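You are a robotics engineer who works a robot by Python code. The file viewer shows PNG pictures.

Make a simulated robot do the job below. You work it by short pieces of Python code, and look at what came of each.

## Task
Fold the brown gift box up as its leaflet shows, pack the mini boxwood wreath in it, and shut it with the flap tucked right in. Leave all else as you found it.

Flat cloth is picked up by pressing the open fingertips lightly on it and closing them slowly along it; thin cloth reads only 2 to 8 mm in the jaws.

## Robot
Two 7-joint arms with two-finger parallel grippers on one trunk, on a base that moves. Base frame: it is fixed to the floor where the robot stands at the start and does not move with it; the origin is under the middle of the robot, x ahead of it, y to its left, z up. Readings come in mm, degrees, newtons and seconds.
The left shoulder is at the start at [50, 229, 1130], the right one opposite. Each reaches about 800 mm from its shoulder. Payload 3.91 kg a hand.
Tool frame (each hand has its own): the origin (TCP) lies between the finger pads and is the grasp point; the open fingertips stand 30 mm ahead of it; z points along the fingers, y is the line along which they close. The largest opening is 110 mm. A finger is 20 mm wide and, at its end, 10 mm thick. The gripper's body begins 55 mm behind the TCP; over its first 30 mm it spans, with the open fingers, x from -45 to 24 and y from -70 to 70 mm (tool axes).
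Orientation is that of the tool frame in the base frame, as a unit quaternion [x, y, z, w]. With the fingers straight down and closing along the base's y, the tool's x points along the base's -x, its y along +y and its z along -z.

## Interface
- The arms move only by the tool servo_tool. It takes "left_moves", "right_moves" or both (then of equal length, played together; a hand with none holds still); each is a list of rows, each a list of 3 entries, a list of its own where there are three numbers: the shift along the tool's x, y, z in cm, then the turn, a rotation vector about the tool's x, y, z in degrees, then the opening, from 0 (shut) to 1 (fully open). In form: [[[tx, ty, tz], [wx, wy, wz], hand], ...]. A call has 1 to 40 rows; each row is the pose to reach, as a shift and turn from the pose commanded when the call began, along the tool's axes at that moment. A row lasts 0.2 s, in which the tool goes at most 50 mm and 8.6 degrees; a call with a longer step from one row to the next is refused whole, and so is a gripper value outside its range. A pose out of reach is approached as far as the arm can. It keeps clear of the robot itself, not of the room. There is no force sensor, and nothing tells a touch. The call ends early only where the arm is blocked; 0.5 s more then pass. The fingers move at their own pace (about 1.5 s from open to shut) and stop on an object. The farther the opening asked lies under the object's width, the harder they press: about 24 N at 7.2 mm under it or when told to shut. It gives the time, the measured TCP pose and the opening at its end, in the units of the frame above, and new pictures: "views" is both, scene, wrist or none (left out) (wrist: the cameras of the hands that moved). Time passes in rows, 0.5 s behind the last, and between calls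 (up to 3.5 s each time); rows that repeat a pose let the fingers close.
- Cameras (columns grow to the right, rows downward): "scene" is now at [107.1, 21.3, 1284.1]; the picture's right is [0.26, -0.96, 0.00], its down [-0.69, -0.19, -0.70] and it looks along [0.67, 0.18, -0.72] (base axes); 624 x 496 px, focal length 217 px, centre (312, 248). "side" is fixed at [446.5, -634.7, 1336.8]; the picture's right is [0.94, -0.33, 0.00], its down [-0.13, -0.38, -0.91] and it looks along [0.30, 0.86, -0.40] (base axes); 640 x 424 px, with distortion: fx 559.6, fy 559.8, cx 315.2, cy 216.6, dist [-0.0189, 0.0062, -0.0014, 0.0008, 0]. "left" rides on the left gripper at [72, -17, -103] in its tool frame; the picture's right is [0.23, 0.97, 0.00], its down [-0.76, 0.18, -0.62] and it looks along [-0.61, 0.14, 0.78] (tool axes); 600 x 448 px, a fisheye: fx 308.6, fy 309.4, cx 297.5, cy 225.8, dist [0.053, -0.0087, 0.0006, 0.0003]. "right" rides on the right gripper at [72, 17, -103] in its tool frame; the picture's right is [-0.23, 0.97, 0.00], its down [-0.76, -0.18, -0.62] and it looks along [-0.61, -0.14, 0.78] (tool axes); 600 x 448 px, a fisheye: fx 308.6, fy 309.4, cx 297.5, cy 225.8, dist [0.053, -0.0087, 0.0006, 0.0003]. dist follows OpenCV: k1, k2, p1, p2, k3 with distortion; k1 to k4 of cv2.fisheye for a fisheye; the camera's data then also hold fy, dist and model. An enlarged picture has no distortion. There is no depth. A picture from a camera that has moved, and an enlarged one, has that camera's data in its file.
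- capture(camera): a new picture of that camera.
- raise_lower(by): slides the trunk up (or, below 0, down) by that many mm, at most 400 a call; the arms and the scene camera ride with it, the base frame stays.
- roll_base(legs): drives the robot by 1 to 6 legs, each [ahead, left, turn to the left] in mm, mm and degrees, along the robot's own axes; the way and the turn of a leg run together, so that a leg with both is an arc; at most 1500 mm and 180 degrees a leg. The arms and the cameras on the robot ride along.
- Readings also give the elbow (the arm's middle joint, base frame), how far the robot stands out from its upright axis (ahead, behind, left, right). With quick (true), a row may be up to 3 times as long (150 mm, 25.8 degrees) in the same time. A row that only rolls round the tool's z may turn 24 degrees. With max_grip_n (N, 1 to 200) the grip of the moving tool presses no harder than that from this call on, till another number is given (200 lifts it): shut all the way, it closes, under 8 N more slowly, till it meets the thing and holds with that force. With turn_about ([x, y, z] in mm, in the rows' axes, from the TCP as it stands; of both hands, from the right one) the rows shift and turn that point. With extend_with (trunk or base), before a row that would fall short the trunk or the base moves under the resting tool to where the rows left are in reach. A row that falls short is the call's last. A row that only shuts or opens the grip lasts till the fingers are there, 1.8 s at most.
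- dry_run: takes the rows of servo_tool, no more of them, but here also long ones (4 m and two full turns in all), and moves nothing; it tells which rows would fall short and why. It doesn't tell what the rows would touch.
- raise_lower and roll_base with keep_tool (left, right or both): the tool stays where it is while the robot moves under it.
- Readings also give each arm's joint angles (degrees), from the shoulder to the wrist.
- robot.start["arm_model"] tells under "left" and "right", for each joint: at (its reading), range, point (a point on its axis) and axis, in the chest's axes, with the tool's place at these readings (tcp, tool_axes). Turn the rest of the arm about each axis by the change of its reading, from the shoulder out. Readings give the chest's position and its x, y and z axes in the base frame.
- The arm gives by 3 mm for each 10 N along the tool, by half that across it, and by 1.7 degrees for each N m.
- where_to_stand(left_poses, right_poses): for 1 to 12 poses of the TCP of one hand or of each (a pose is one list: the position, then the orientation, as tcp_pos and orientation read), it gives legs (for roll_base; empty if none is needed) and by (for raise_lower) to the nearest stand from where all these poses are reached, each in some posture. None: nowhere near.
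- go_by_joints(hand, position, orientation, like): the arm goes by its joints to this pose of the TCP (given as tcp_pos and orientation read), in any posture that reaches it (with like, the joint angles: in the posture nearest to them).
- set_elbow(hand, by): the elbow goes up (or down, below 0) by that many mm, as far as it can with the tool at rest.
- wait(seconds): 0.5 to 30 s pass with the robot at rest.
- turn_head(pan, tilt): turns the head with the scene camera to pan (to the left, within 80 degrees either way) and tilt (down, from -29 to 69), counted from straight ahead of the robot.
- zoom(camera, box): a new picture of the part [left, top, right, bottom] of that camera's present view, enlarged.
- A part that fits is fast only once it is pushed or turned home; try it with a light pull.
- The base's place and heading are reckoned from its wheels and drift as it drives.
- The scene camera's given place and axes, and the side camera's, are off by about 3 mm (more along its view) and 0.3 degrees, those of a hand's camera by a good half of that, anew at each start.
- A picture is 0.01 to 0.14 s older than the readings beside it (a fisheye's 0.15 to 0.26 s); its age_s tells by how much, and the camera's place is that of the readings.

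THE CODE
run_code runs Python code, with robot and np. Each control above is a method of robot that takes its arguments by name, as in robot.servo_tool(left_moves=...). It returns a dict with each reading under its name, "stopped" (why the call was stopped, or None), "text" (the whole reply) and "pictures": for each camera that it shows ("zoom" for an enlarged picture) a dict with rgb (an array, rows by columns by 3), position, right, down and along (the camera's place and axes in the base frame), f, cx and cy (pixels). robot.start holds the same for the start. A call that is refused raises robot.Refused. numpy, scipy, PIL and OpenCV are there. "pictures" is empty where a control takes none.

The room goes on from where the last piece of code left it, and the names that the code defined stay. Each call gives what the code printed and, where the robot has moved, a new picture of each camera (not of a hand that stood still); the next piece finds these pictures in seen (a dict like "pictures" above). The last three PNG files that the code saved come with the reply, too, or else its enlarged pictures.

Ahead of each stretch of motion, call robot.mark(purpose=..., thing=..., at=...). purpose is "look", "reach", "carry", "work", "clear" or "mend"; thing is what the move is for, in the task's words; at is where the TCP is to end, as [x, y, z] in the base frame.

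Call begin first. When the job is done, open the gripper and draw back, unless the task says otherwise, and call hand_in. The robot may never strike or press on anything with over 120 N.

Request:
begin()

```text
The code runs in /workdir/runs/start0.
time: 0.0
left_tcp_pos: [275.2, 509.7, 1008.5]
left_orientation: [0.0, 1.0, -0.001, 0.001]
left_finger_gap: 109.8
left_joint angles: [46.0, 114.8, -47.1, 113.7, 106.2, -84.7, 4.8]
left_elbow: [-24.2, 519.0, 1218.0]
right_tcp_pos: [392.7, -141.4, 1039.3]
right_orientation: [0.0, 1.0, 0.0, -0.001]
right_finger_gap: 110.0
right_joint angles: [81.5, 36.5, -60.4, 113.7, -86.4, 115.2, -103.7]
right_elbow: [308.8, -398.4, 1105.0]
trunk travel left (down, up): [-350.0, 153.0]
robot x, y, heading: [0.1, 1.2, 0.2]
stands out: [437.0, 295.0, 580.0, 469.0]
chest position: [-0.2, -0.8, 1130.9]
chest axes: [[1.0, 0.0, 0.0], [0.0, 1.0, 0.0], [0.0, 0.0, 1.0]]
head pan, tilt: [15.3, 45.9]
at 0 s; pictures: scene, right, left, side
```

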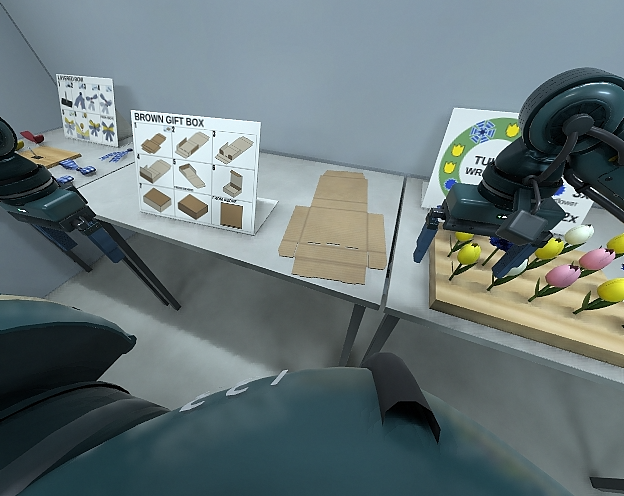

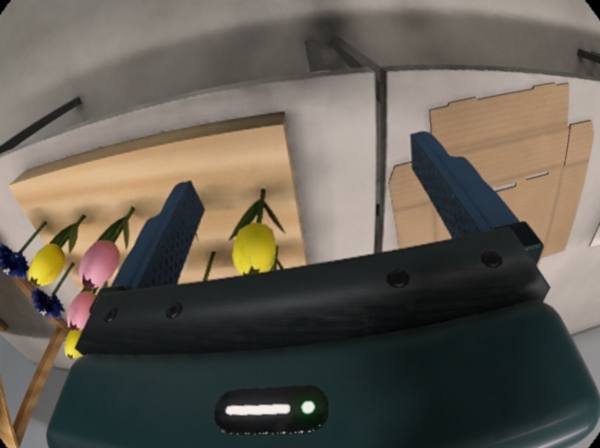

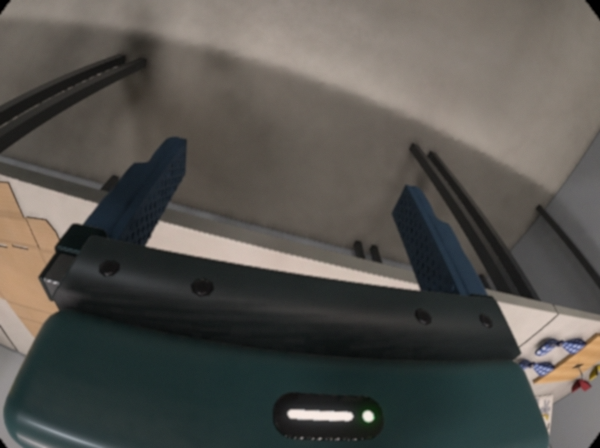

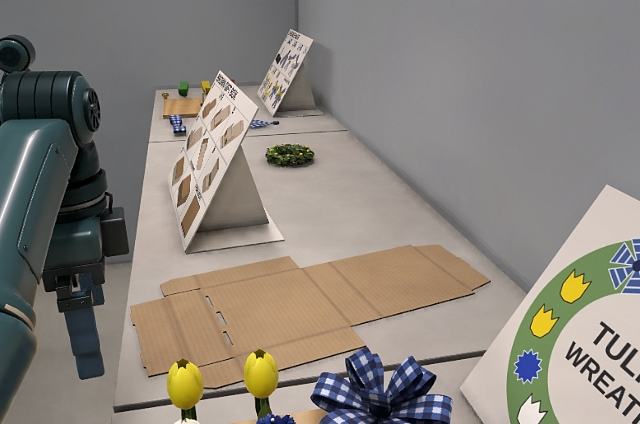

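```python
from PIL import Image
import pprint
def save(p,name,scale=1):
    im=Image.fromarray(p['rgb'])
    if scale!=1: im=im.resize((int(im.width*scale),int(im.height*scale)),Image.LANCZOS)
    im.save(name)
r=robot.zoom(camera='scene',box=[125,105,270,240]); save(r['pictures']['zoom'],'a.png'); print(r['text'])
r=robot.zoom(camera='scene',box=[265,160,405,295]); save(r['pictures']['zoom'],'b.png'); print(r['text'])
r=robot.zoom(camera='side',box=[120,220,500,410]); save(r['pictures']['zoom'],'c.png'); print(r['text'])
pprint.pprint({k:v for k,v in robot.start.items() if k!='pictures'})
for k,v in robot.start['pictures'].items(): print(k,{a:b for a,b in v.items() if a!='rgb'})
```

```text
3.67 times; it has an f, cx and cy of its own
3.67 times; it has an f, cx and cy of its own
1.68 times; it has an f, cx and cy of its own
{'arm_model': {'left': {'at': [46.02,
                               114.81,
                               -47.14,
                               113.75,
                               106.18,
                               -84.71,
                               4.84],
                        'axis': [[0.0, -1.0, 0.0],
                                 [0.6945, 0.0, 0.7195],
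                                 [0.3019, -0.9077, -0.2914],
                                 [-0.0648, 0.2854, -0.9562],
                                 [-0.9922, 0.0841, 0.0923],
                                 [-0.0844, -0.9964, -0.0002],
                                 [0.0, -0.0002, 1.0]],
                        'point': [[50.0, 164.6, 0.0],
                                  [50.0, 229.0, 0.0],
                                  [21.9, 313.4, 27.1],
                                  [-24.6, 516.5, 90.9],
                                  [72.8, 527.6, 87.6],
                                  [275.2, 510.4, 68.7],
                                  [275.2, 510.4, 13.7]],
                        'range': [[-66.0, 170.0],
                                  [-23.0, 147.0],
                                  [-147.0, 147.0],
                                  [2.0, 144.0],
                                  [-164.0, 164.0],
                                  [-115.0, 115.0],
                                  [-172.0, 172.0]],
                        'slides': [False,
                                   False,
                                   False,
                                   False,
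                                   False,
                                   False,
                                   False],
                        'tcp': [275.2, 510.5, -121.3],
                        'tool_axes': [[-1.0, 0.0001, 0.0],
                                      [0.0001, 1.0, 0.0002],
                                      [0.0, 0.0002, -1.0]]},
               'right': {'at': [81.53,
                                36.46,
                                -60.41,
                                113.7,
                                -86.38,
                                115.16,
                                -103.74],
                         'axis': [[0.0, -1.0, 0.0],
                                  [-0.1473, 0.0, -0.9891],
                                  [0.7955, -0.5943, -0.1184],
                                  [-0.1622, -0.3972, 0.9033],
                                  [0.2149, 0.8792, 0.4252],
                                  [-0.9714, 0.2375, -0.0001],
                                  [0.0001, 0.0, -1.0]],
                         'point': [[50.0, -164.6, 0.0],
                                   [50.0, -229.0, 0.0],
                                   [124.0, -284.3, -11.0],
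                                   [308.3, -399.2, -28.5],
                                   [348.2, -320.1, 13.5],
                                   [392.0, -140.7, 100.2],
                                   [392.0, -140.7, 45.2]],
                         'range': [[-66.0, 170.0],
                                   [-23.0, 147.0],
                                   [-147.0, 147.0],
                                   [2.0, 144.0],
                                   [-164.0, 164.0],
                                   [-115.0, 115.0],
                                   [-172.0, 172.0]],
                         'slides': [False,
                                    False,
                                    False,
                                    False,
                                    False,
                                    False,
                                    False],
                         'tcp': [392.0, -140.7, -89.8],
                         'tool_axes': [[-1.0, 0.0, -0.0001],
                                       [0.0, 1.0, 0.0],
                                       [0.0001, 0.0, -1.0]]}},
 'chest axes': [[1.0, 0.0, 0.0], [0.0, 1.0, 0.0], [0.0, 0.0, 1.0]],
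 'chest position': [-0.2, -0.8, 1130.9],
 'head pan, tilt': [15.3, 45.9],
 'left_elbow': [-24.2, 519.0, 1218.0],
 'left_finger_gap': 109.8,
 'left_joint angles': [46.0, 114.8, -47.1, 113.7, 106.2, -84.7, 4.8],
 'left_orientation': [0.0, 1.0, -0.001, 0.001],
 'left_tcp_pos': [275.2, 509.7, 1008.5],
 'right_elbow': [308.8, -398.4, 1105.0],
 'right_finger_gap': 110.0,
 'right_joint angles': [81.5, 36.5, -60.4, 113.7, -86.4, 115.2, -103.7],
 'right_orientation': [0.0, 1.0, 0.0, -0.001],
 'right_tcp_pos': [392.7, -141.4, 1039.3],
 'robot x, y, heading': [0.1, 1.2, 0.2],
 'stands out': [437.0, 295.0, 580.0, 469.0],
 'stopped': None,
 'text': 'time: 0.0\n'
         'left_tcp_pos: [275.2, 509.7, 1008.5]\n'
         'left_orientation: [0.0, 1.0, -0.001, 0.001]\n'
         'left_finger_gap: 109.8\n'
         'left_joint angles: [46.0, 114.8, -47.1, 113.7, 106.2, -84.7, 4.8]\n'
         'left_elbow: [-24.2, 519.0, 1218.0]\n'
         'right_tcp_pos: [392.7, -141.4, 1039.3]\n'
         'right_orientation: [0.0, 1.0, 0.0, -0.001]\n'
         'right_finger_gap: 110.0\n'
         'right_joint angles: [81.5, 36.5, -60.4, 113.7, -86.4, 115.2, '
         '-103.7]\n'
         'right_elbow: [308.8, -398.4, 1105.0]\n'
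         'trunk travel left (down, up): [-350.0, 153.0]\n'
         'robot x, y, heading: [0.1, 1.2, 0.2]\n'
         'stands out: [437.0, 295.0, 580.0, 469.0]\n'
         'chest position: [-0.2, -0.8, 1130.9]\n'
         'chest axes: [[1.0, 0.0, 0.0], [0.0, 1.0, 0.0], [0.0, 0.0, 1.0]]\n'
         'head pan, tilt: [15.3, 45.9]',
 'time': 0.0,
 'trunk travel left (down, up)': [-350.0, 153.0]}
scene {'position': array([ 107.1,   21.3, 1284.1]), 'right': array([ 0.2641, -0.9645,  0.    ]), 'down': array([-0.6924, -0.1896, -0.6961]), 'along': array([ 0.6714,  0.1839, -0.7179]), 'f': 217.2, 'cx': 312.0, 'cy': 248.0, 'age_s': 0.025}
right {'position': array([ 320.2, -124.1, 1144.1]), 'right': array([ 2.258e-01,  9.741e-01, -2.000e-04]), 'down': array([ 0.7619, -0.1765,  0.6233]), 'along': array([ 0.6072, -0.1409, -0.782 ]), 'f': 308.6, 'cx': 297.5, 'cy': 225.8, 'fy': 309.4, 'dist': array([ 0.053 , -0.0087,  0.0006,  0.0003]), 'model': 'fisheye', 'age_s': 0.187}
left {'position': array([ 203. ,  493.7, 1113. ]), 'right': array([-0.2273,  0.9739, -0.0016]), 'down': array([0.7619, 0.1787, 0.6226]), 'along': array([ 0.6066,  0.1403, -0.7826]), 'f': 308.6, 'cx': 297.5, 'cy': 225.8, 'fy': 309.4, 'dist': array([ 0.053 , -0.0087,  0.0006,  0.0003]), 'model': 'fisheye', 'age_s': 0.246}
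side {'position': array([ 446.5, -634.7, 1336.8]), 'right': array([ 0.945 , -0.3272,  0.    ]), 'down': array([-0.1322, -0.3817, -0.9148]), 'along': array([ 0.2993,  0.8644, -0.404 ]), 'f': 559.6, 'cx': 315.2, 'cy': 216.6, 'fy': 559.8, 'dist': array([-0.0189,  0.0062, -0.0014,  0.0008,  0.    ]), 'model': 'radial', 'age_s': 0.042}
at 0 s; pictures: a.png, b.png, c.png
```

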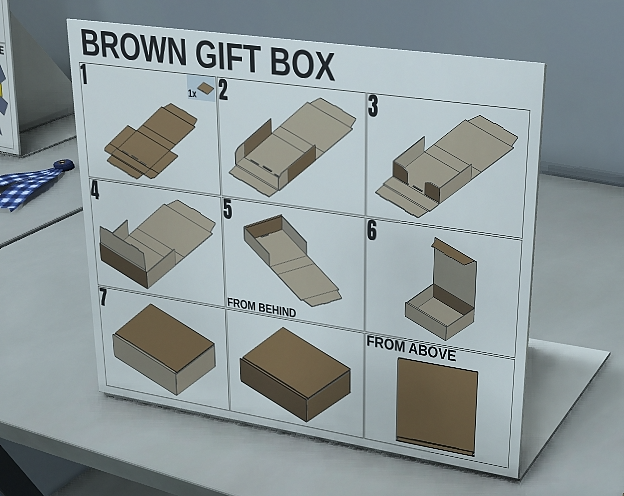

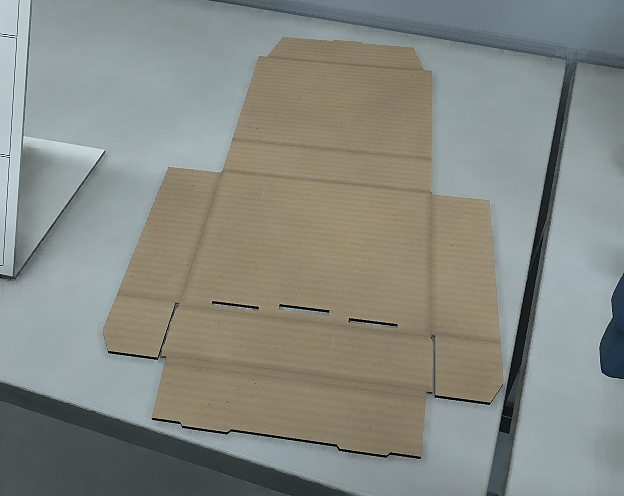

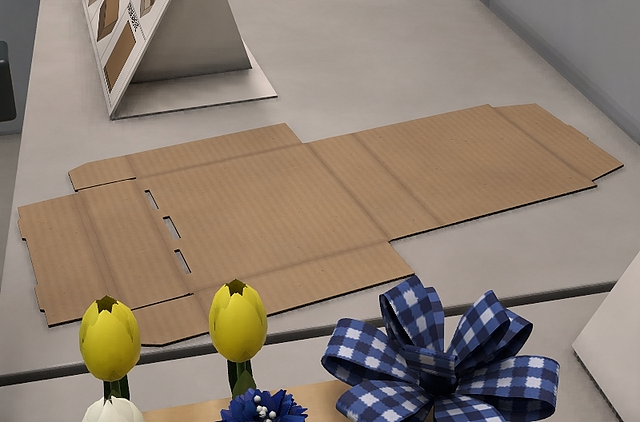

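```python
def z(cam,box,name=None):
    r=robot.zoom(camera=cam,box=box); p=r['pictures']['zoom']
    if name: save(p,name)
    return p
boxes=[[134,120,176,158],[172,122,214,160],[210,126,252,164],[137,146,179,184],[172,152,214,190],[210,158,252,196],[138,180,180,218],[172,186,214,224],[210,195,252,233]]
ims=[z('scene',b)['rgb'] for b in boxes]
print([i.shape for i in ims])
Image.fromarray(np.hstack(ims[0:3])).save('a.png')
Image.fromarray(np.hstack(ims[3:6])).save('b.png')
Image.fromarray(np.hstack(ims[6:9])).save('c.png')
```

```text
[(496, 624, 3), (496, 624, 3), (496, 624, 3), (496, 624, 3), (496, 624, 3), (496, 624, 3), (496, 624, 3), (496, 624, 3), (496, 624, 3)]
at 0 s; pictures: a.png, b.png, c.png
```

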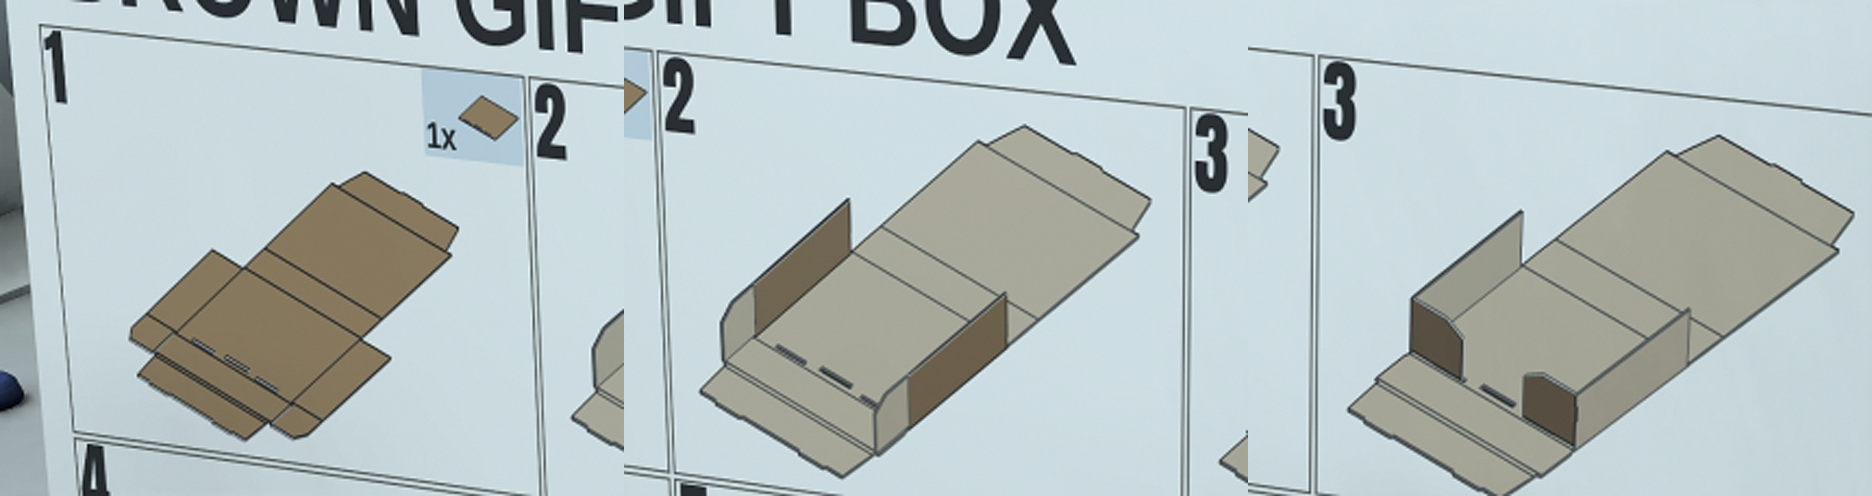

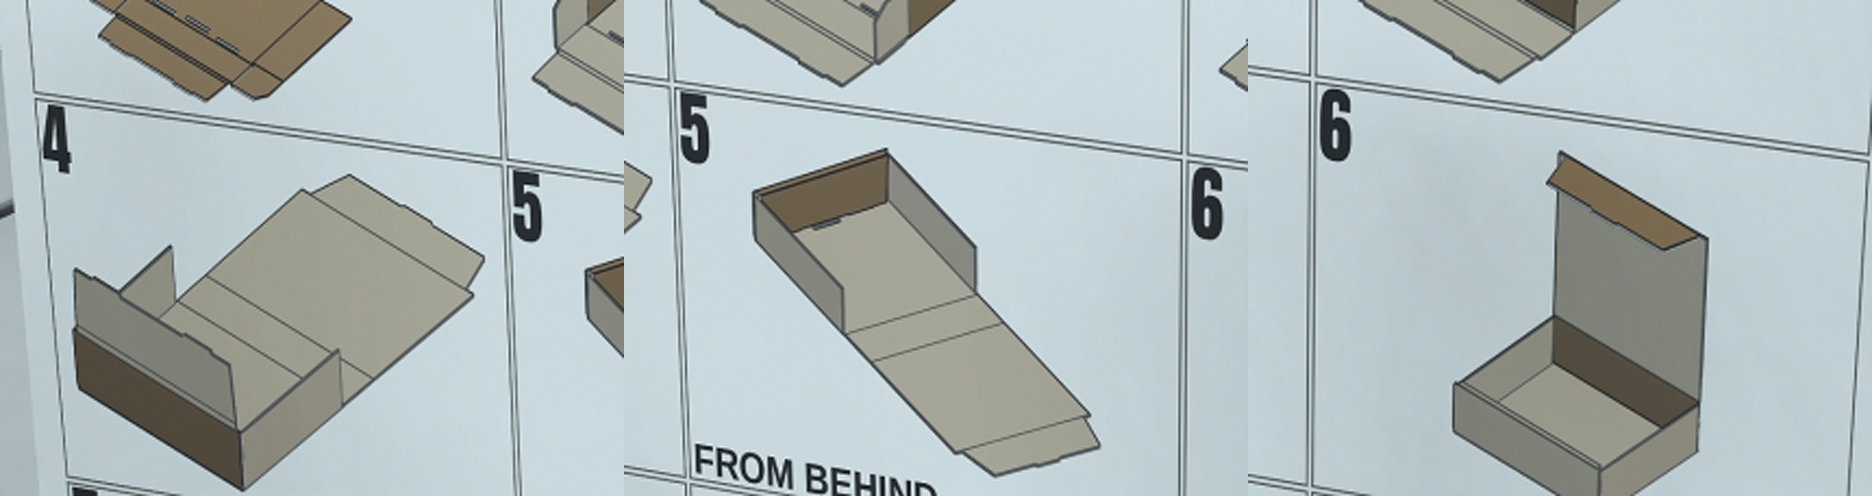

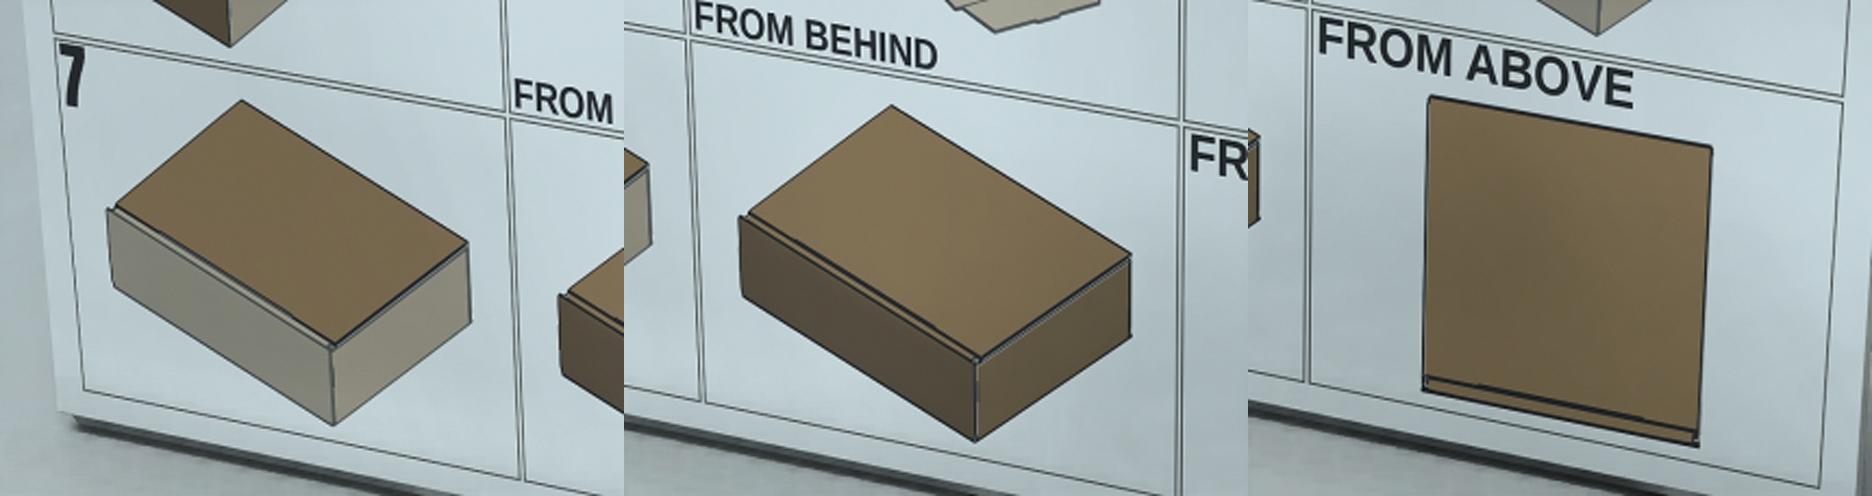

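```python
P={}
P['s1']=z('scene',[275,225,335,285],'a.png')
P['s2']=z('scene',[335,232,395,292],'b.png')
P['s3']=z('scene',[305,162,385,222],'c.png')
for k in P: print(k,{a:b for a,b in P[k].items() if a!='rgb'})
```

```text
s1 {'position': array([ 107.1,   21.3, 1284.1]), 'right': array([ 0.2641, -0.9645,  0.    ]), 'down': array([-0.6924, -0.1896, -0.6961]), 'along': array([ 0.6714,  0.1839, -0.7179]), 'f': 1795.3, 'cx': 369.9, 'cy': 190.1, 'age_s': 0.025}
s2 {'position': array([ 107.1,   21.3, 1284.1]), 'right': array([ 0.2641, -0.9645,  0.    ]), 'down': array([-0.6924, -0.1896, -0.6961]), 'along': array([ 0.6714,  0.1839, -0.7179]), 'f': 1795.3, 'cx': -126.1, 'cy': 132.3, 'age_s': 0.025}
s3 {'position': array([ 107.1,   21.3, 1284.1]), 'right': array([ 0.2641, -0.9645,  0.    ]), 'down': array([-0.6924, -0.1896, -0.6961]), 'along': array([ 0.6714,  0.1839, -0.7179]), 'f': 1693.9, 'cx': 54.6, 'cy': 684.8, 'age_s': 0.025}
at 0 s; pictures: a.png, b.png, c.png
```

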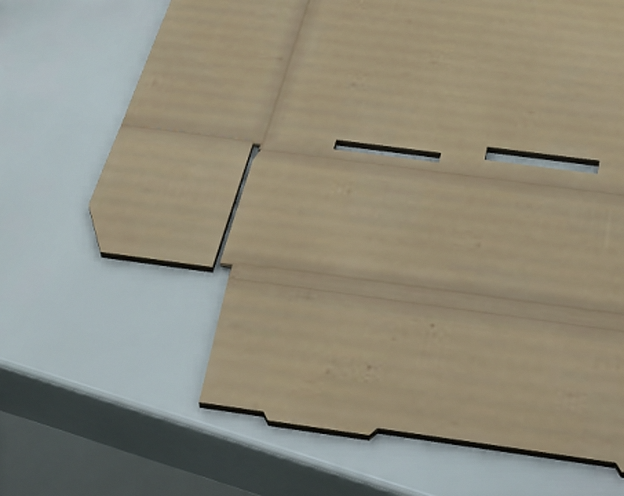

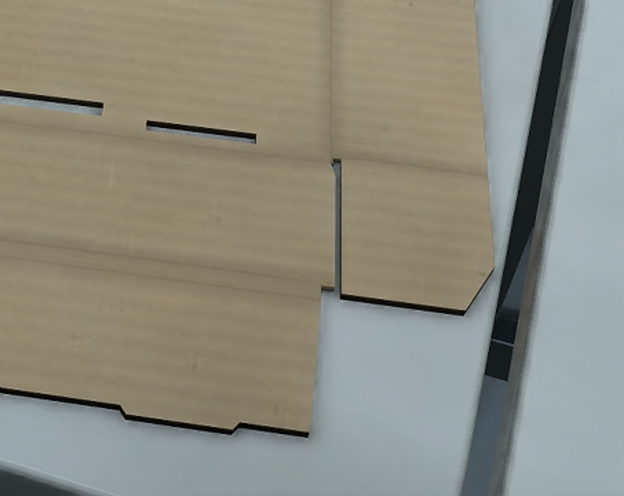

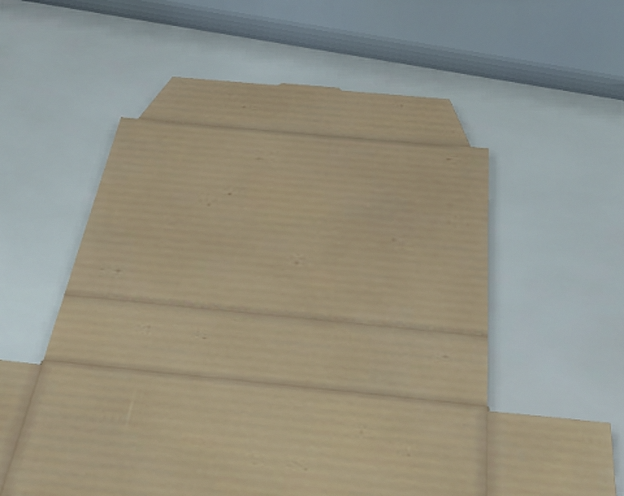

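```python
P['d1']=z('side',[120,265,270,395],'a.png')
P['d2']=z('side',[240,240,400,370],'b.png')
P['d3']=z('side',[370,225,510,325],'c.png')
for k in ['d1','d2','d3']: print(k,{a:b for a,b in P[k].items() if a!='rgb'})
```

```text
d1 {'position': array([ 446.5, -634.7, 1336.8]), 'right': array([ 0.945 , -0.3272,  0.    ]), 'down': array([-0.1322, -0.3817, -0.9148]), 'along': array([ 0.2993,  0.8644, -0.404 ]), 'f': 1804.2, 'cx': 709.4, 'cy': -156.3, 'age_s': 0.042}
d2 {'position': array([ 446.5, -634.7, 1336.8]), 'right': array([ 0.945 , -0.3272,  0.    ]), 'down': array([-0.1322, -0.3817, -0.9148]), 'along': array([ 0.2993,  0.8644, -0.404 ]), 'f': 1811.1, 'cx': 304.5, 'cy': -75.7, 'age_s': 0.042}
d3 {'position': array([ 446.5, -634.7, 1336.8]), 'right': array([ 0.945 , -0.3272,  0.    ]), 'down': array([-0.1322, -0.3817, -0.9148]), 'along': array([ 0.2993,  0.8644, -0.404 ]), 'f': 2354.7, 'cx': -206.3, 'cy': -35.5, 'age_s': 0.042}
at 0 s; pictures: a.png, b.png, c.png
```

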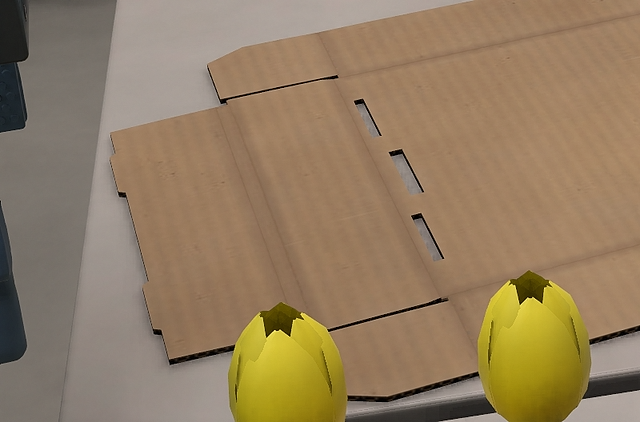

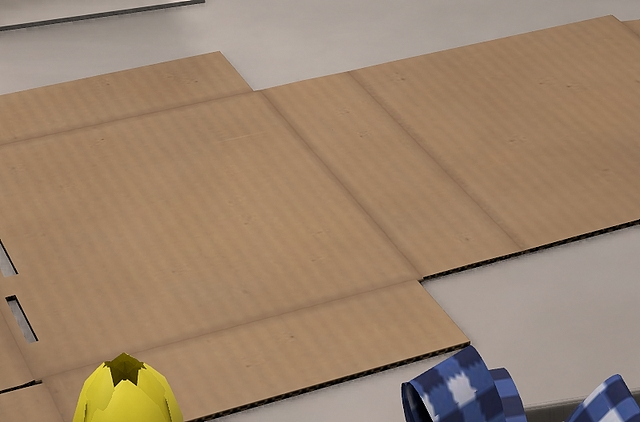

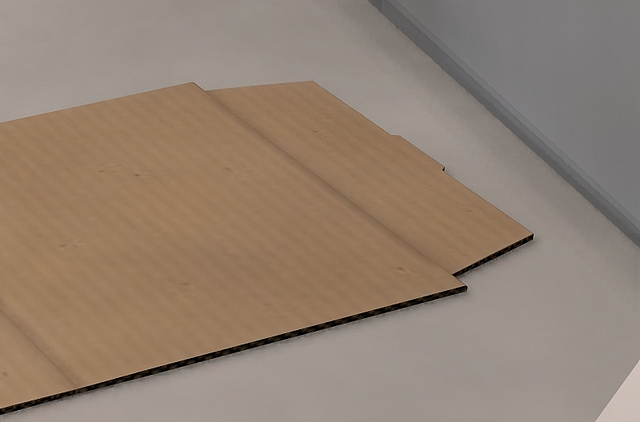

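```python
import cv2
from scipy.spatial.transform import Rotation as Rot
np.set_printoptions(precision=1,suppress=True,linewidth=150)
def ray(p,uv):
    u,v=uv
    f=p['f']; fy=p.get('fy',f)
    m=p.get('model',None)
    K=np.array([[f,0,p['cx']],[0,fy,p['cy']],[0,0,1.]])
    if m=='fisheye':
        x,y=cv2.fisheye.undistortPoints(np.array([[[u,v]]],float),K,np.array(p['dist'],float))[0,0]
    elif m=='radial':
        x,y=cv2.undistortPoints(np.array([[[u,v]]],float),K,np.array(p['dist'],float))[0,0]
    else: x,y=(u-p['cx'])/f,(v-p['cy'])/fy
    d=x*np.array(p['right'])+y*np.array(p['down'])+np.array(p['along'])
    return np.array(p['position'],float),d/np.linalg.norm(d)
def proj(p,X):
    X=np.atleast_2d(np.array(X,float))-p['position']
    c=np.stack([X@p['right'],X@p['down'],X@p['along']],1)
    f=p['f']; fy=p.get('fy',f); m=p.get('model',None)
    if m=='fisheye':
        r=np.hypot(c[:,0],c[:,1]); th=np.arctan2(r,c[:,2]); k=p['dist']
        td=th*(1+k[0]*th**2+k[1]*th**4+k[2]*th**6+k[3]*th**8)
        return np.stack([p['cx']+f*td*c[:,0]/r,p['cy']+fy*td*c[:,1]/r],1)
    if m=='radial':
        K=np.array([[f,0,p['cx']],[0,fy,p['cy']],[0,0,1.]])
        return cv2.projectPoints(c,np.zeros(3),np.zeros(3),K,np.array(p['dist'],float))[0][:,0]
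    return np.stack([p['cx']+f*c[:,0]/c[:,2],p['cy']+fy*c[:,1]/c[:,2]],1)
def tri(*obs):
    A=np.zeros((3,3));b=np.zeros(3);rs=[]
    for p,uv in obs:
        o,d=ray(p,uv);M=np.eye(3)-np.outer(d,d);A+=M;b+=M@o;rs.append((o,M))
    X=np.linalg.solve(A,b)
    return X,[round(float(np.linalg.norm(M@(X-o))),1) for o,M in rs]
def onz(p,uv,zz):
    o,d=ray(p,uv); return o+d*(zz-o[2])/d[2]
pairs={'rollL':(('s1',(200,403)),('d1',(110,133))),
'rollR':(('s2',(309,432)),('d1',(169,359))),
'tabLtip':(('s1',(101,253)),('d1',(207,65))),
'tabLcham':(('s1',(89,208)),('d1',(244,46))),
'tabLin':(('s1',(213,266)),('d1',(221,99))),
'tabRcham':(('s2',(494,267)),('d1',(386,396))),
'sideLback':(None,('d2',(219,51))),
'sideRback':(('s3',(611,423)),('d2',(470,342))),
'lidL':(('s3',(121,117)),('d3',(193,82))),
'lidR':(('s3',(489,149)),('d3',(467,286))),
'tuckL':(('s3',(173,76)),('d3',(312,81))),
'tuckR':(('s3',(449,99)),('d3',(533,234))),
}
for k,(a,b) in pairs.items():
    if a: print(k,*tri((P[a[0]],a[1]),(P[b[0]],b[1])))
```

```text
rollL [413.1 158.6 855.1] [3.2, 3.2]
rollR [429.  -19.6 855. ] [2.7, 2.7]
tabLtip [463.  209.9 854.1] [3.3, 3.3]
tabLcham [482.3 221.9 853.9] [4.4, 4.4]
tabLin [466.7 172.8 854.7] [3.3, 3.3]
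tabRcham [507.3 -69.1 854.3] [2.9, 2.9]
sideRback [722.9 -51.2 853.1] [2.9, 2.9]
lidL [930.4 210.8 851.6] [3.7, 3.7]
lidR [947.5  19.3 851.6] [3.7, 3.7]
tuckL [982.3 194.1 851.8] [3.5, 3.5]
tuckR [995.7  45.  851.7] [3.4, 3.4]
at 0 s; pictures: none, as the robot has not moved
```

```python
P['r1']=z('right',[420,70,600,200],'a.png')
P['r2']=z('right',[370,110,600,280],'b.png')
P['l1']=z('left',[0,160,140,340],'c.png')
for k in ['r1','r2','l1']: print(k,{a:b for a,b in P[k].items() if a!='rgb'})
```

```text
r1 {'position': array([ 320.2, -124.1, 1144.1]), 'right': array([ 0.2,  1. , -0. ]), 'down': array([ 0.8, -0.2,  0.6]), 'along': array([ 0.6, -0.1, -0.8]), 'f': 528.3, 'cx': -220.2, 'cy': 533.5, 'age_s': 0.187}
r2 {'position': array([ 320.2, -124.1, 1144.1]), 'right': array([ 0.2,  1. , -0. ]), 'down': array([ 0.8, -0.2,  0.6]), 'along': array([ 0.6, -0.1, -0.8]), 'f': 489.1, 'cx': -117.3, 'cy': 375.9, 'age_s': 0.187}
l1 {'position': array([ 203. ,  493.7, 1113. ]), 'right': array([-0.2,  1. , -0. ]), 'down': array([0.8, 0.2, 0.6]), 'along': array([ 0.6,  0.1, -0.8]), 'f': 692.9, 'cx': 982.5, 'cy': 215.6, 'age_s': 0.246}
at 0 s; pictures: a.png, b.png, c.png
```

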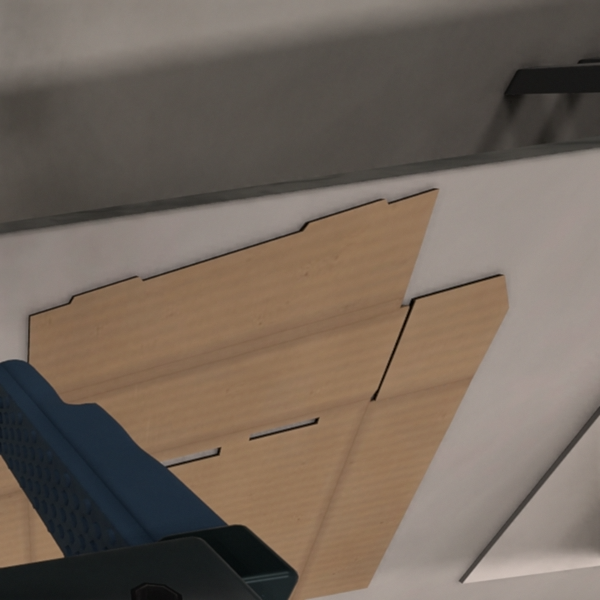

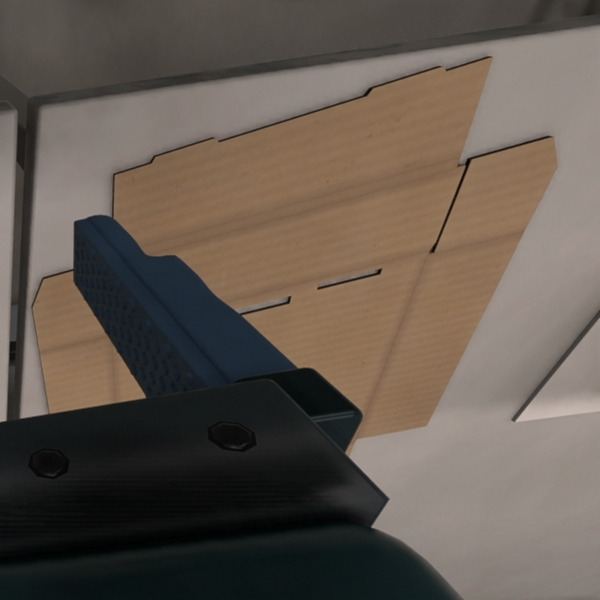

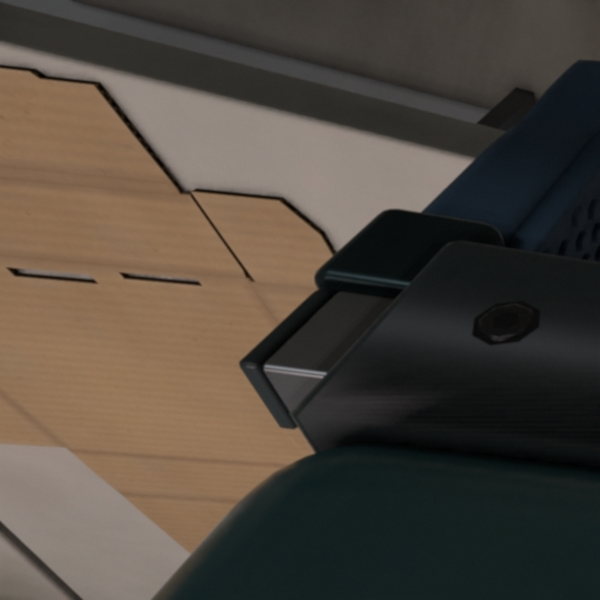

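```python
from scipy.optimize import least_squares
P['s4']=z('scene',[275,190,335,250],'a.png')
obs={'rollL':[('s1',(200,403)),('d1',(110,133)),('r1',(437,190)),('l1',(96,84))],
'rollR':[('s2',(309,432)),('d1',(169,359)),('r1',(31,316))],
'tabLtip':[('s1',(101,253)),('d1',(207,65)),('r1',(503,276)),('l1',(280,199))],
'tabLcham':[('s1',(89,208)),('d1',(244,46)),('r1',(508,308)),('l1',(318,231))],
'tabLin':[('s1',(213,266)),('d1',(221,99)),('r1',(414,301)),('l1',(194,191))],
'tabRcham':[('s2',(494,267)),('d1',(386,396)),('r2',(34,306))],
'tabRtip':[('s2',(464,311)),('r2',(43,279))],
'sideLback':[('d2',(219,51)),('r1',(368,588))],
'sideRback':[('s3',(611,423)),('d2',(470,342))],
'lidL':[('s3',(121,117)),('d3',(193,82))],
'lidR':[('s3',(489,149)),('d3',(467,286))],
'tuckL':[('s3',(173,76)),('d3',(312,81))],
'tuckR':[('s3',(449,99)),('d3',(533,234))],
}
cams=['s','d','r','l']; sig={'s':(3,.3),'d':(3,.3),'r':(1.7,.17),'l':(1.7,.17)}
def corr(p,c):
    q=dict(p); R=Rot.from_rotvec(np.radians(c[3:])).as_matrix()
    q['position']=np.array(p['position'])+c[:3]
    for k in ('right','down','along'): q[k]=R@np.array(p[k])
    return q
names=list(obs)
def res(x):
    C={c:x[6*i:6*i+6] for i,c in enumerate(cams)}; z0=x[24]; out=[]
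    for i,n in enumerate(names):
        X=[x[25+2*i],x[26+2*i],z0]
        for k,uv in obs[n]:
            out+=list((proj(corr(P[k],C[k[0]]),X)[0]-uv)/1.2)
    for c in cams: out+=list(C[c][:3]/sig[c][0])+list(C[c][3:]/sig[c][1])
    return np.array(out)
x0=np.r_[np.zeros(24),854,np.concatenate([onz(P[obs[n][0][0]],obs[n][0][1],854)[:2] for n in names])]
s=least_squares(res,x0); x=s.x
np.set_printoptions(precision=2)
print(s.cost,x[24], np.sqrt(np.diag(np.linalg.inv(s.jac.T@s.jac)))[24:29]); CC={c:x[6*i:6*i+6] for i,c in enumerate(cams)}; print(CC)
PT={n:np.r_[x[25+2*i:27+2*i],x[24]] for i,n in enumerate(names)}
for n in names: print(n,PT[n])
print(np.round(s.fun[:-24]*1.2,1))
```

```text
14.901220879385995 852.826901082752 [1.65 1.45 1.53 1.39 1.31]
{'s': array([ 2.4 ,  2.88,  1.71,  0.27, -0.21,  0.03]), 'd': array([ 1.54,  1.5 , -2.16, -0.03, -0.18,  0.08]), 'r': array([ 0.64, -1.46,  0.04, -0.16, -0.  , -0.15]), 'l': array([-1.91,  0.06,  0.1 , -0.02,  0.1 , -0.09])}
rollL [417.62 163.6  852.83]
rollR [433.42 -16.02 852.83]
tabLtip [467.33 215.06 852.83]
tabLcham [485.7  226.3  852.83]
tabLin [471.23 177.79 852.83]
tabRcham [511.62 -65.57 852.83]
tabRtip [491.31 -57.58 852.83]
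sideLback [701.19 246.77 852.83]
sideRback [727.49 -47.38 852.83]
lidL [934.9  215.58 852.83]
lidR [952.    23.52 852.83]
tuckL [987.12 199.06 852.83]
tuckR [1000.38   49.35  852.83]
[ 0.  -0.2  1.  -0.2  0.4 -0.3 -0.4 -0.4 -0.2  0.5  0.7  0.1 -0.  -0.1 -0.2 -0.2  0.5 -1.  -0.  -0.2 -0.6 -0.4  0.5 -0.9 -2.4  1.8 -1.  -0.4  1.6
  1.  -0.1  0.4  0.9  0.   0.6  0.4 -0.4 -0.4 -0.6  0.1 -0.4  0.  -1.1  1.1  0.5 -0.2  1.  -0.5 -0.5 -0.7 -0.5  0.4  0.   0.3  0.2 -0.2 -0.1  0.2
  0.1 -0.   0.2 -1.2 -0.4  0.4 -0.4  1.   0.5 -0.1  0.   0.   0.  -0. ]
at 0 s; pictures: a.png
```

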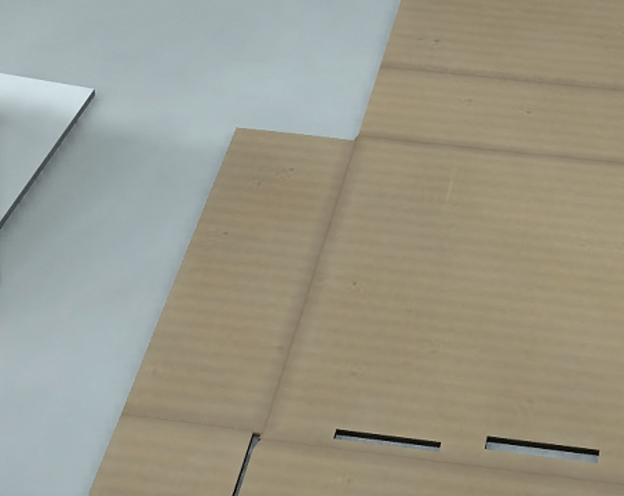

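```python
ang=np.radians(5.07); U=np.array([np.cos(ang),np.sin(ang),0]); V=np.array([-np.sin(ang),np.cos(ang),0]); Z=np.array([0,0,1.])
mid=(PT['rollL']+PT['rollR'])/2
for n in names: print(n,(PT[n]-mid)@U,(PT[n]-mid)@V)
def cp(k): return corr(P[k],CC[k[0]])
pts={'s1':[(336,141),(441,153),(334,149),(439,161),(488,147),(600,160),(486,159),(598,172),(221,264),(232,265),(227,281),(260,150),(252,144),(122,124),(264,412),(269,422),(369,434),(377,429)],
's2':[(147,121),(256,134),(146,130),(256,143),(331,160),(341,159),(341,294),(334,287),(322,286),(321,298),(487,175),(120,405),(125,413),(232,429),(239,423)],
's3':[(139,119),(470,147),(66,293),(487,335),(45,361),(488,406),(40,364),(490,412),(281,83),(341,88),(278,85),(343,91)],
's4':[(237,127),(354,140),(358,136),(381,67)]}
for k in pts:
    for uv in pts[k]:
        X=onz(cp(k),uv,852.8)-mid; print(k,uv,round(X@U,1),round(X@V,1))
r=z('scene',[100,130,420,320]); P['s5']=r
def plan(p,o,ur,vr,zz,sc=2):
    us=np.arange(ur[1],ur[0],-1/sc); vs=np.arange(vr[1],vr[0],-1/sc)
    uu,vv=np.meshgrid(us,vs,indexing='ij')
    X=o[None]+uu.reshape(-1,1)*U+vv.reshape(-1,1)*V; X[:,2]=zz
    q=proj(p,X).reshape(uu.shape+(2,)).astype(np.float32)
    return cv2.remap(p['rgb'],q[...,0],q[...,1],cv2.INTER_LINEAR)
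Image.fromarray(plan(cp('s5'),mid,(-80,700),(-300,700),850,1)).save('a.png')
save(z('side',[240,120,340,190]),'b.png')
```

```text
rollL 0.0654262370287798 90.15679273400058
rollR -0.0654262370287242 -90.1567927340006
tabLtip 54.1346063723941 137.02889181137405
tabLcham 73.42683373530784 146.60156123546005
tabLin 54.725960050566464 99.55673103825342
tabRcham 73.44965898954554 -146.42288275416388
tabRtip 53.920303049397376 -136.66935610449605
sideLback 289.8832507753915 147.94445445745012
sideRback 290.0803027711184 -147.37944037049894
lidL 519.9232176541184 96.22349857277385
lidR 519.9755658060238 -96.59219156321646
tuckL 570.4723901330107 75.15489984925776
tuckR 570.4569639965923 -75.13809714117801
s1 (336, 141) 119.1 71.5
s1 (441, 153) 119.6 34.7
s1 (334, 149) 115.1 71.4
s1 (439, 161) 115.6 34.8
s1 (488, 147) 125.4 19.2
s1 (600, 160) 125.7 -19.5
s1 (486, 159) 119.4 19.1
s1 (598, 172) 119.8 -19.3
s1 (221, 264) 56.2 97.3
s1 (232, 265) 56.4 93.6
s1 (227, 281) 49.4 93.6
s1 (260, 150) 110.2 96.5
s1 (252, 144) 112.6 99.8
s1 (122, 124) 114.4 147.0
s1 (264, 412) 0.1 70.4
s1 (269, 422) -3.3 68.1
s1 (369, 434) -2.4 37.8
s1 (377, 429) -0.1 35.8
s2 (147, 121) 119.2 -34.7
s2 (256, 134) 119.4 -71.2
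s2 (146, 130) 114.9 -34.6
s2 (256, 143) 115.2 -71.4
s2 (331, 160) 111.6 -96.1
s2 (341, 159) 112.7 -99.4
s2 (341, 294) 54.0 -99.3
s2 (334, 287) 56.5 -97.2
s2 (322, 286) 56.3 -93.5
s2 (321, 298) 51.3 -93.3
s2 (487, 175) 113.7 -146.7
s2 (120, 405) 0.1 -35.5
s2 (125, 413) -2.5 -37.2
s2 (232, 429) -2.7 -68.2
s2 (239, 423) -0.2 -70.1
s3 (139, 119) 519.6 86.5
s3 (470, 147) 519.1 -86.8
s3 (66, 293) 348.2 95.7
s3 (487, 335) 347.2 -95.9
s3 (45, 361) 293.2 95.4
s3 (488, 406) 293.5 -96.4
s3 (40, 364) 290.6 97.1
s3 (490, 412) 289.3 -97.3
s3 (281, 83) 573.6 15.8
s3 (341, 88) 573.3 -16.9
s3 (278, 85) 570.9 17.2
s3 (343, 91) 570.0 -18.2
s4 (237, 127) 291.0 147.1
s4 (354, 140) 290.3 97.2
s4 (358, 136) 293.3 96.1
s4 (381, 67) 346.0 95.7
at 0 s; pictures: a.png, b.png
```

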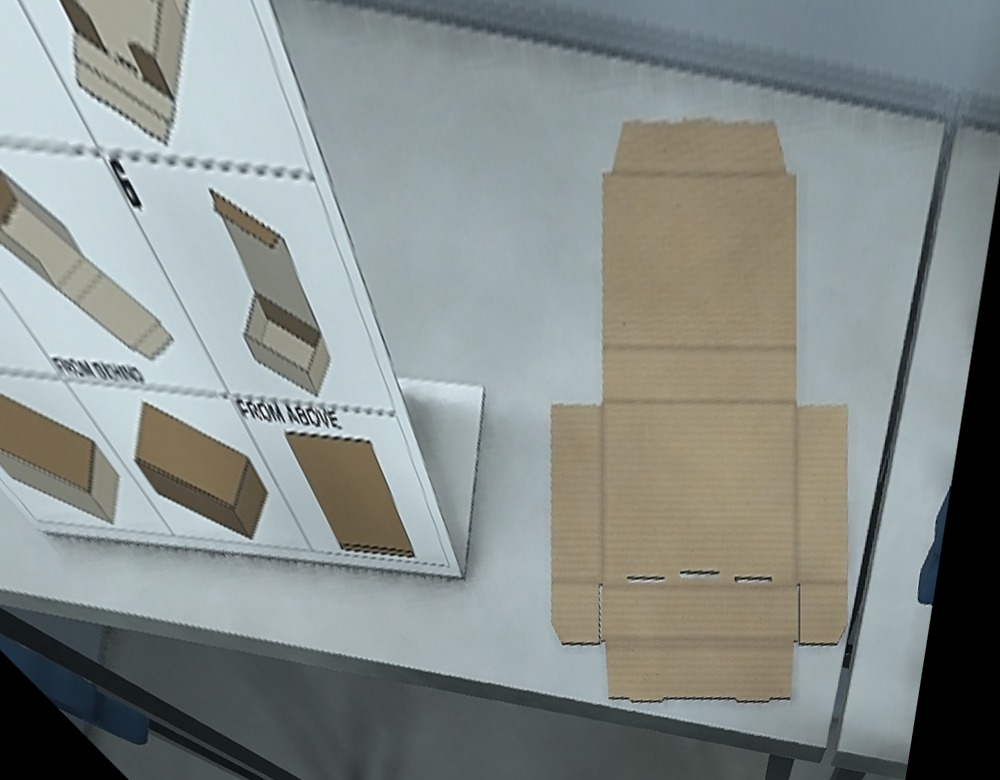

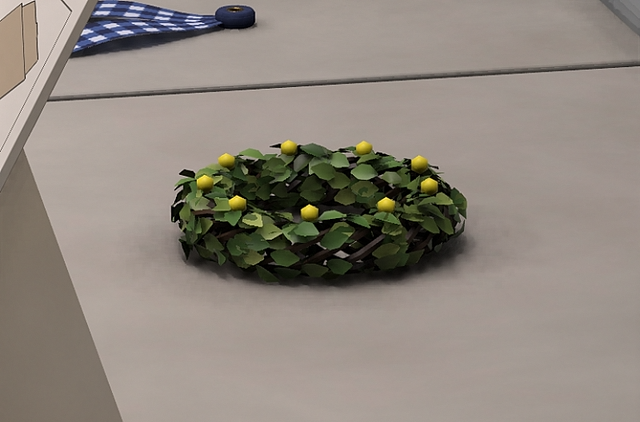

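```python
S0=corr(robot.start['pictures']['scene'],CC['s']); D0=corr(robot.start['pictures']['side'],CC['d'])
P['dw']=z('side',[240,120,340,190])
for uv,zz in [((170,215),865),((467,215),865),((318,284),851),((318,180),880),((318,215),865)]: print('wreath',uv,onz(cp('dw'),uv,zz))
for uv in [(186,252),(285,240),(271,222),(170,185),(113,405),(149,142),(347,130),(528,294),(470,353)]: print('side',uv,onz(D0,uv,850))
for uv in [(253,235),(277,201),(140,211),(380,308),(404,177),(100,216),(430,305),(433,250),(422,208)]: print('scene',uv,onz(S0,uv,850))
print('leaf top R',tri((S0,(261,122)),(D0,(259,106))), 'leaf top L',tri((S0,(131,110)),(D0,(219,70))))
save(z('scene',[400,100,624,330]),'a.png'); save(z('side',[130,20,370,270]),'b.png'); save(z('side',[0,0,160,424]),'c.png')
```

```text
wreath (170, 215) [801.2  810.92 865.  ]
wreath (467, 215) [930.03 767.95 865.  ]
wreath (318, 284) [848.97 735.34 851.  ]
wreath (318, 180) [867.11 794.54 880.  ]
wreath (318, 215) [865.37 789.52 865.  ]
side (186, 252) [524.07 326.71 850.  ]
side (285, 240) [714.43 316.56 850.  ]
side (271, 222) [710.45 408.13 850.  ]
side (170, 185) [531.69 700.7  850.  ]
side (113, 405) [388.33 -54.5  850.  ]
side (149, 142) [ 508.26 1104.23  850.  ]
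side (347, 130) [1138.35 1042.11  850.  ]
side (528, 294) [1035.64   -4.06  850.  ]
side (470, 353) [ 858.12 -106.53  850.  ]
scene (253, 235) [526.96 323.1  850.  ]
scene (277, 201) [714.22 321.16 850.  ]
scene (140, 211) [537.56 747.22 850.  ]
scene (380, 308) [381.03 -55.37 850.  ]
scene (404, 177) [1014.03 -118.81  850.  ]
scene (100, 216) [480.38 853.08 850.  ]
scene (430, 305) [ 417.8 -162.4  850. ]
scene (433, 250) [ 600.81 -187.64  850.  ]
scene (422, 208) [ 803.09 -173.48  850.  ]
leaf top R (array([ 671.63,  314.38, 1116.1 ]), [1.3, 1.3]) leaf top L (array([ 675.17,  728.16, 1115.98]), [0.4, 0.4])
at 0 s; pictures: a.png, b.png, c.png
```

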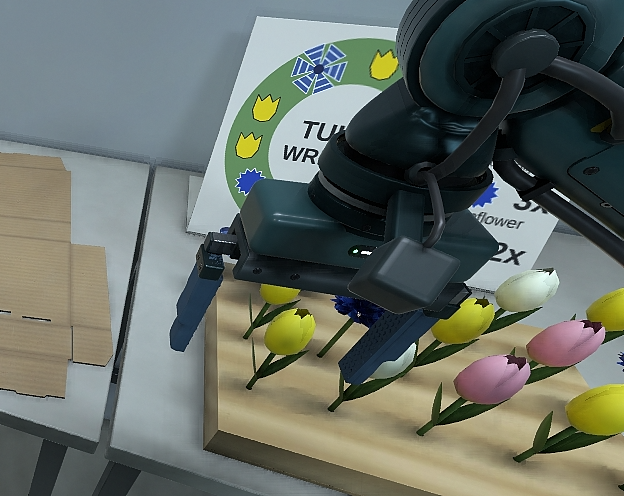

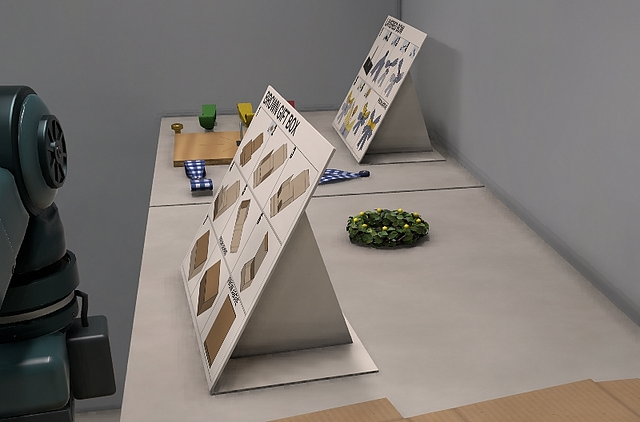

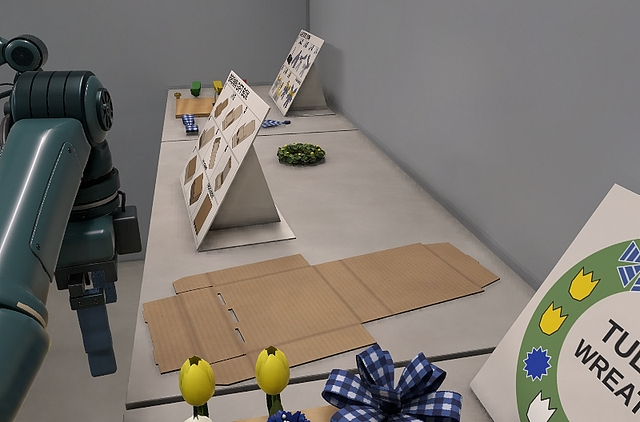

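```python
P['g1']=z('side',[30,170,170,390],'a.png')
P['g2']=z('scene',[405,170,575,300],'b.png')
P['g3']=z('side',[55,300,135,390],'c.png')
```

```text
at 0 s; pictures: a.png, b.png, c.png
```

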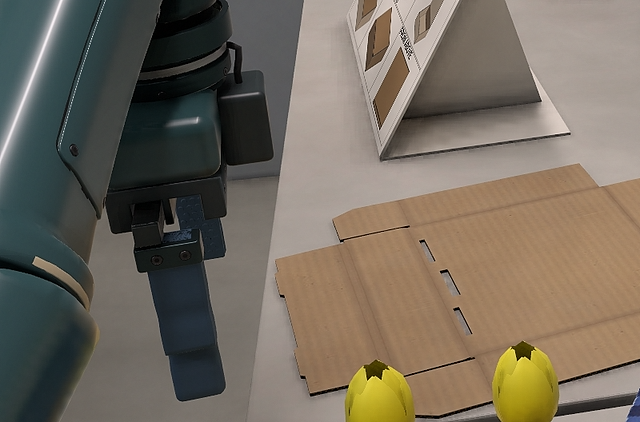

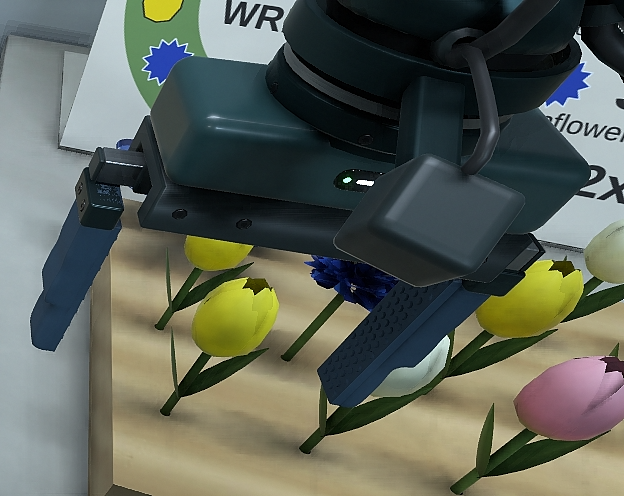

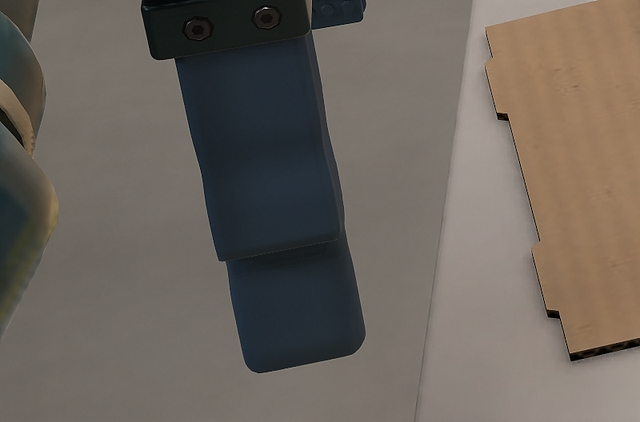

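```python
P['g4']=z('right',[390,115,550,275],'a.png')
P['g5']=z('left',[60,120,220,280],'b.png')
P['g6']=z('scene',[0,120,140,280],'c.png')
```

```text
at 0 s; pictures: a.png, b.png, c.png
```

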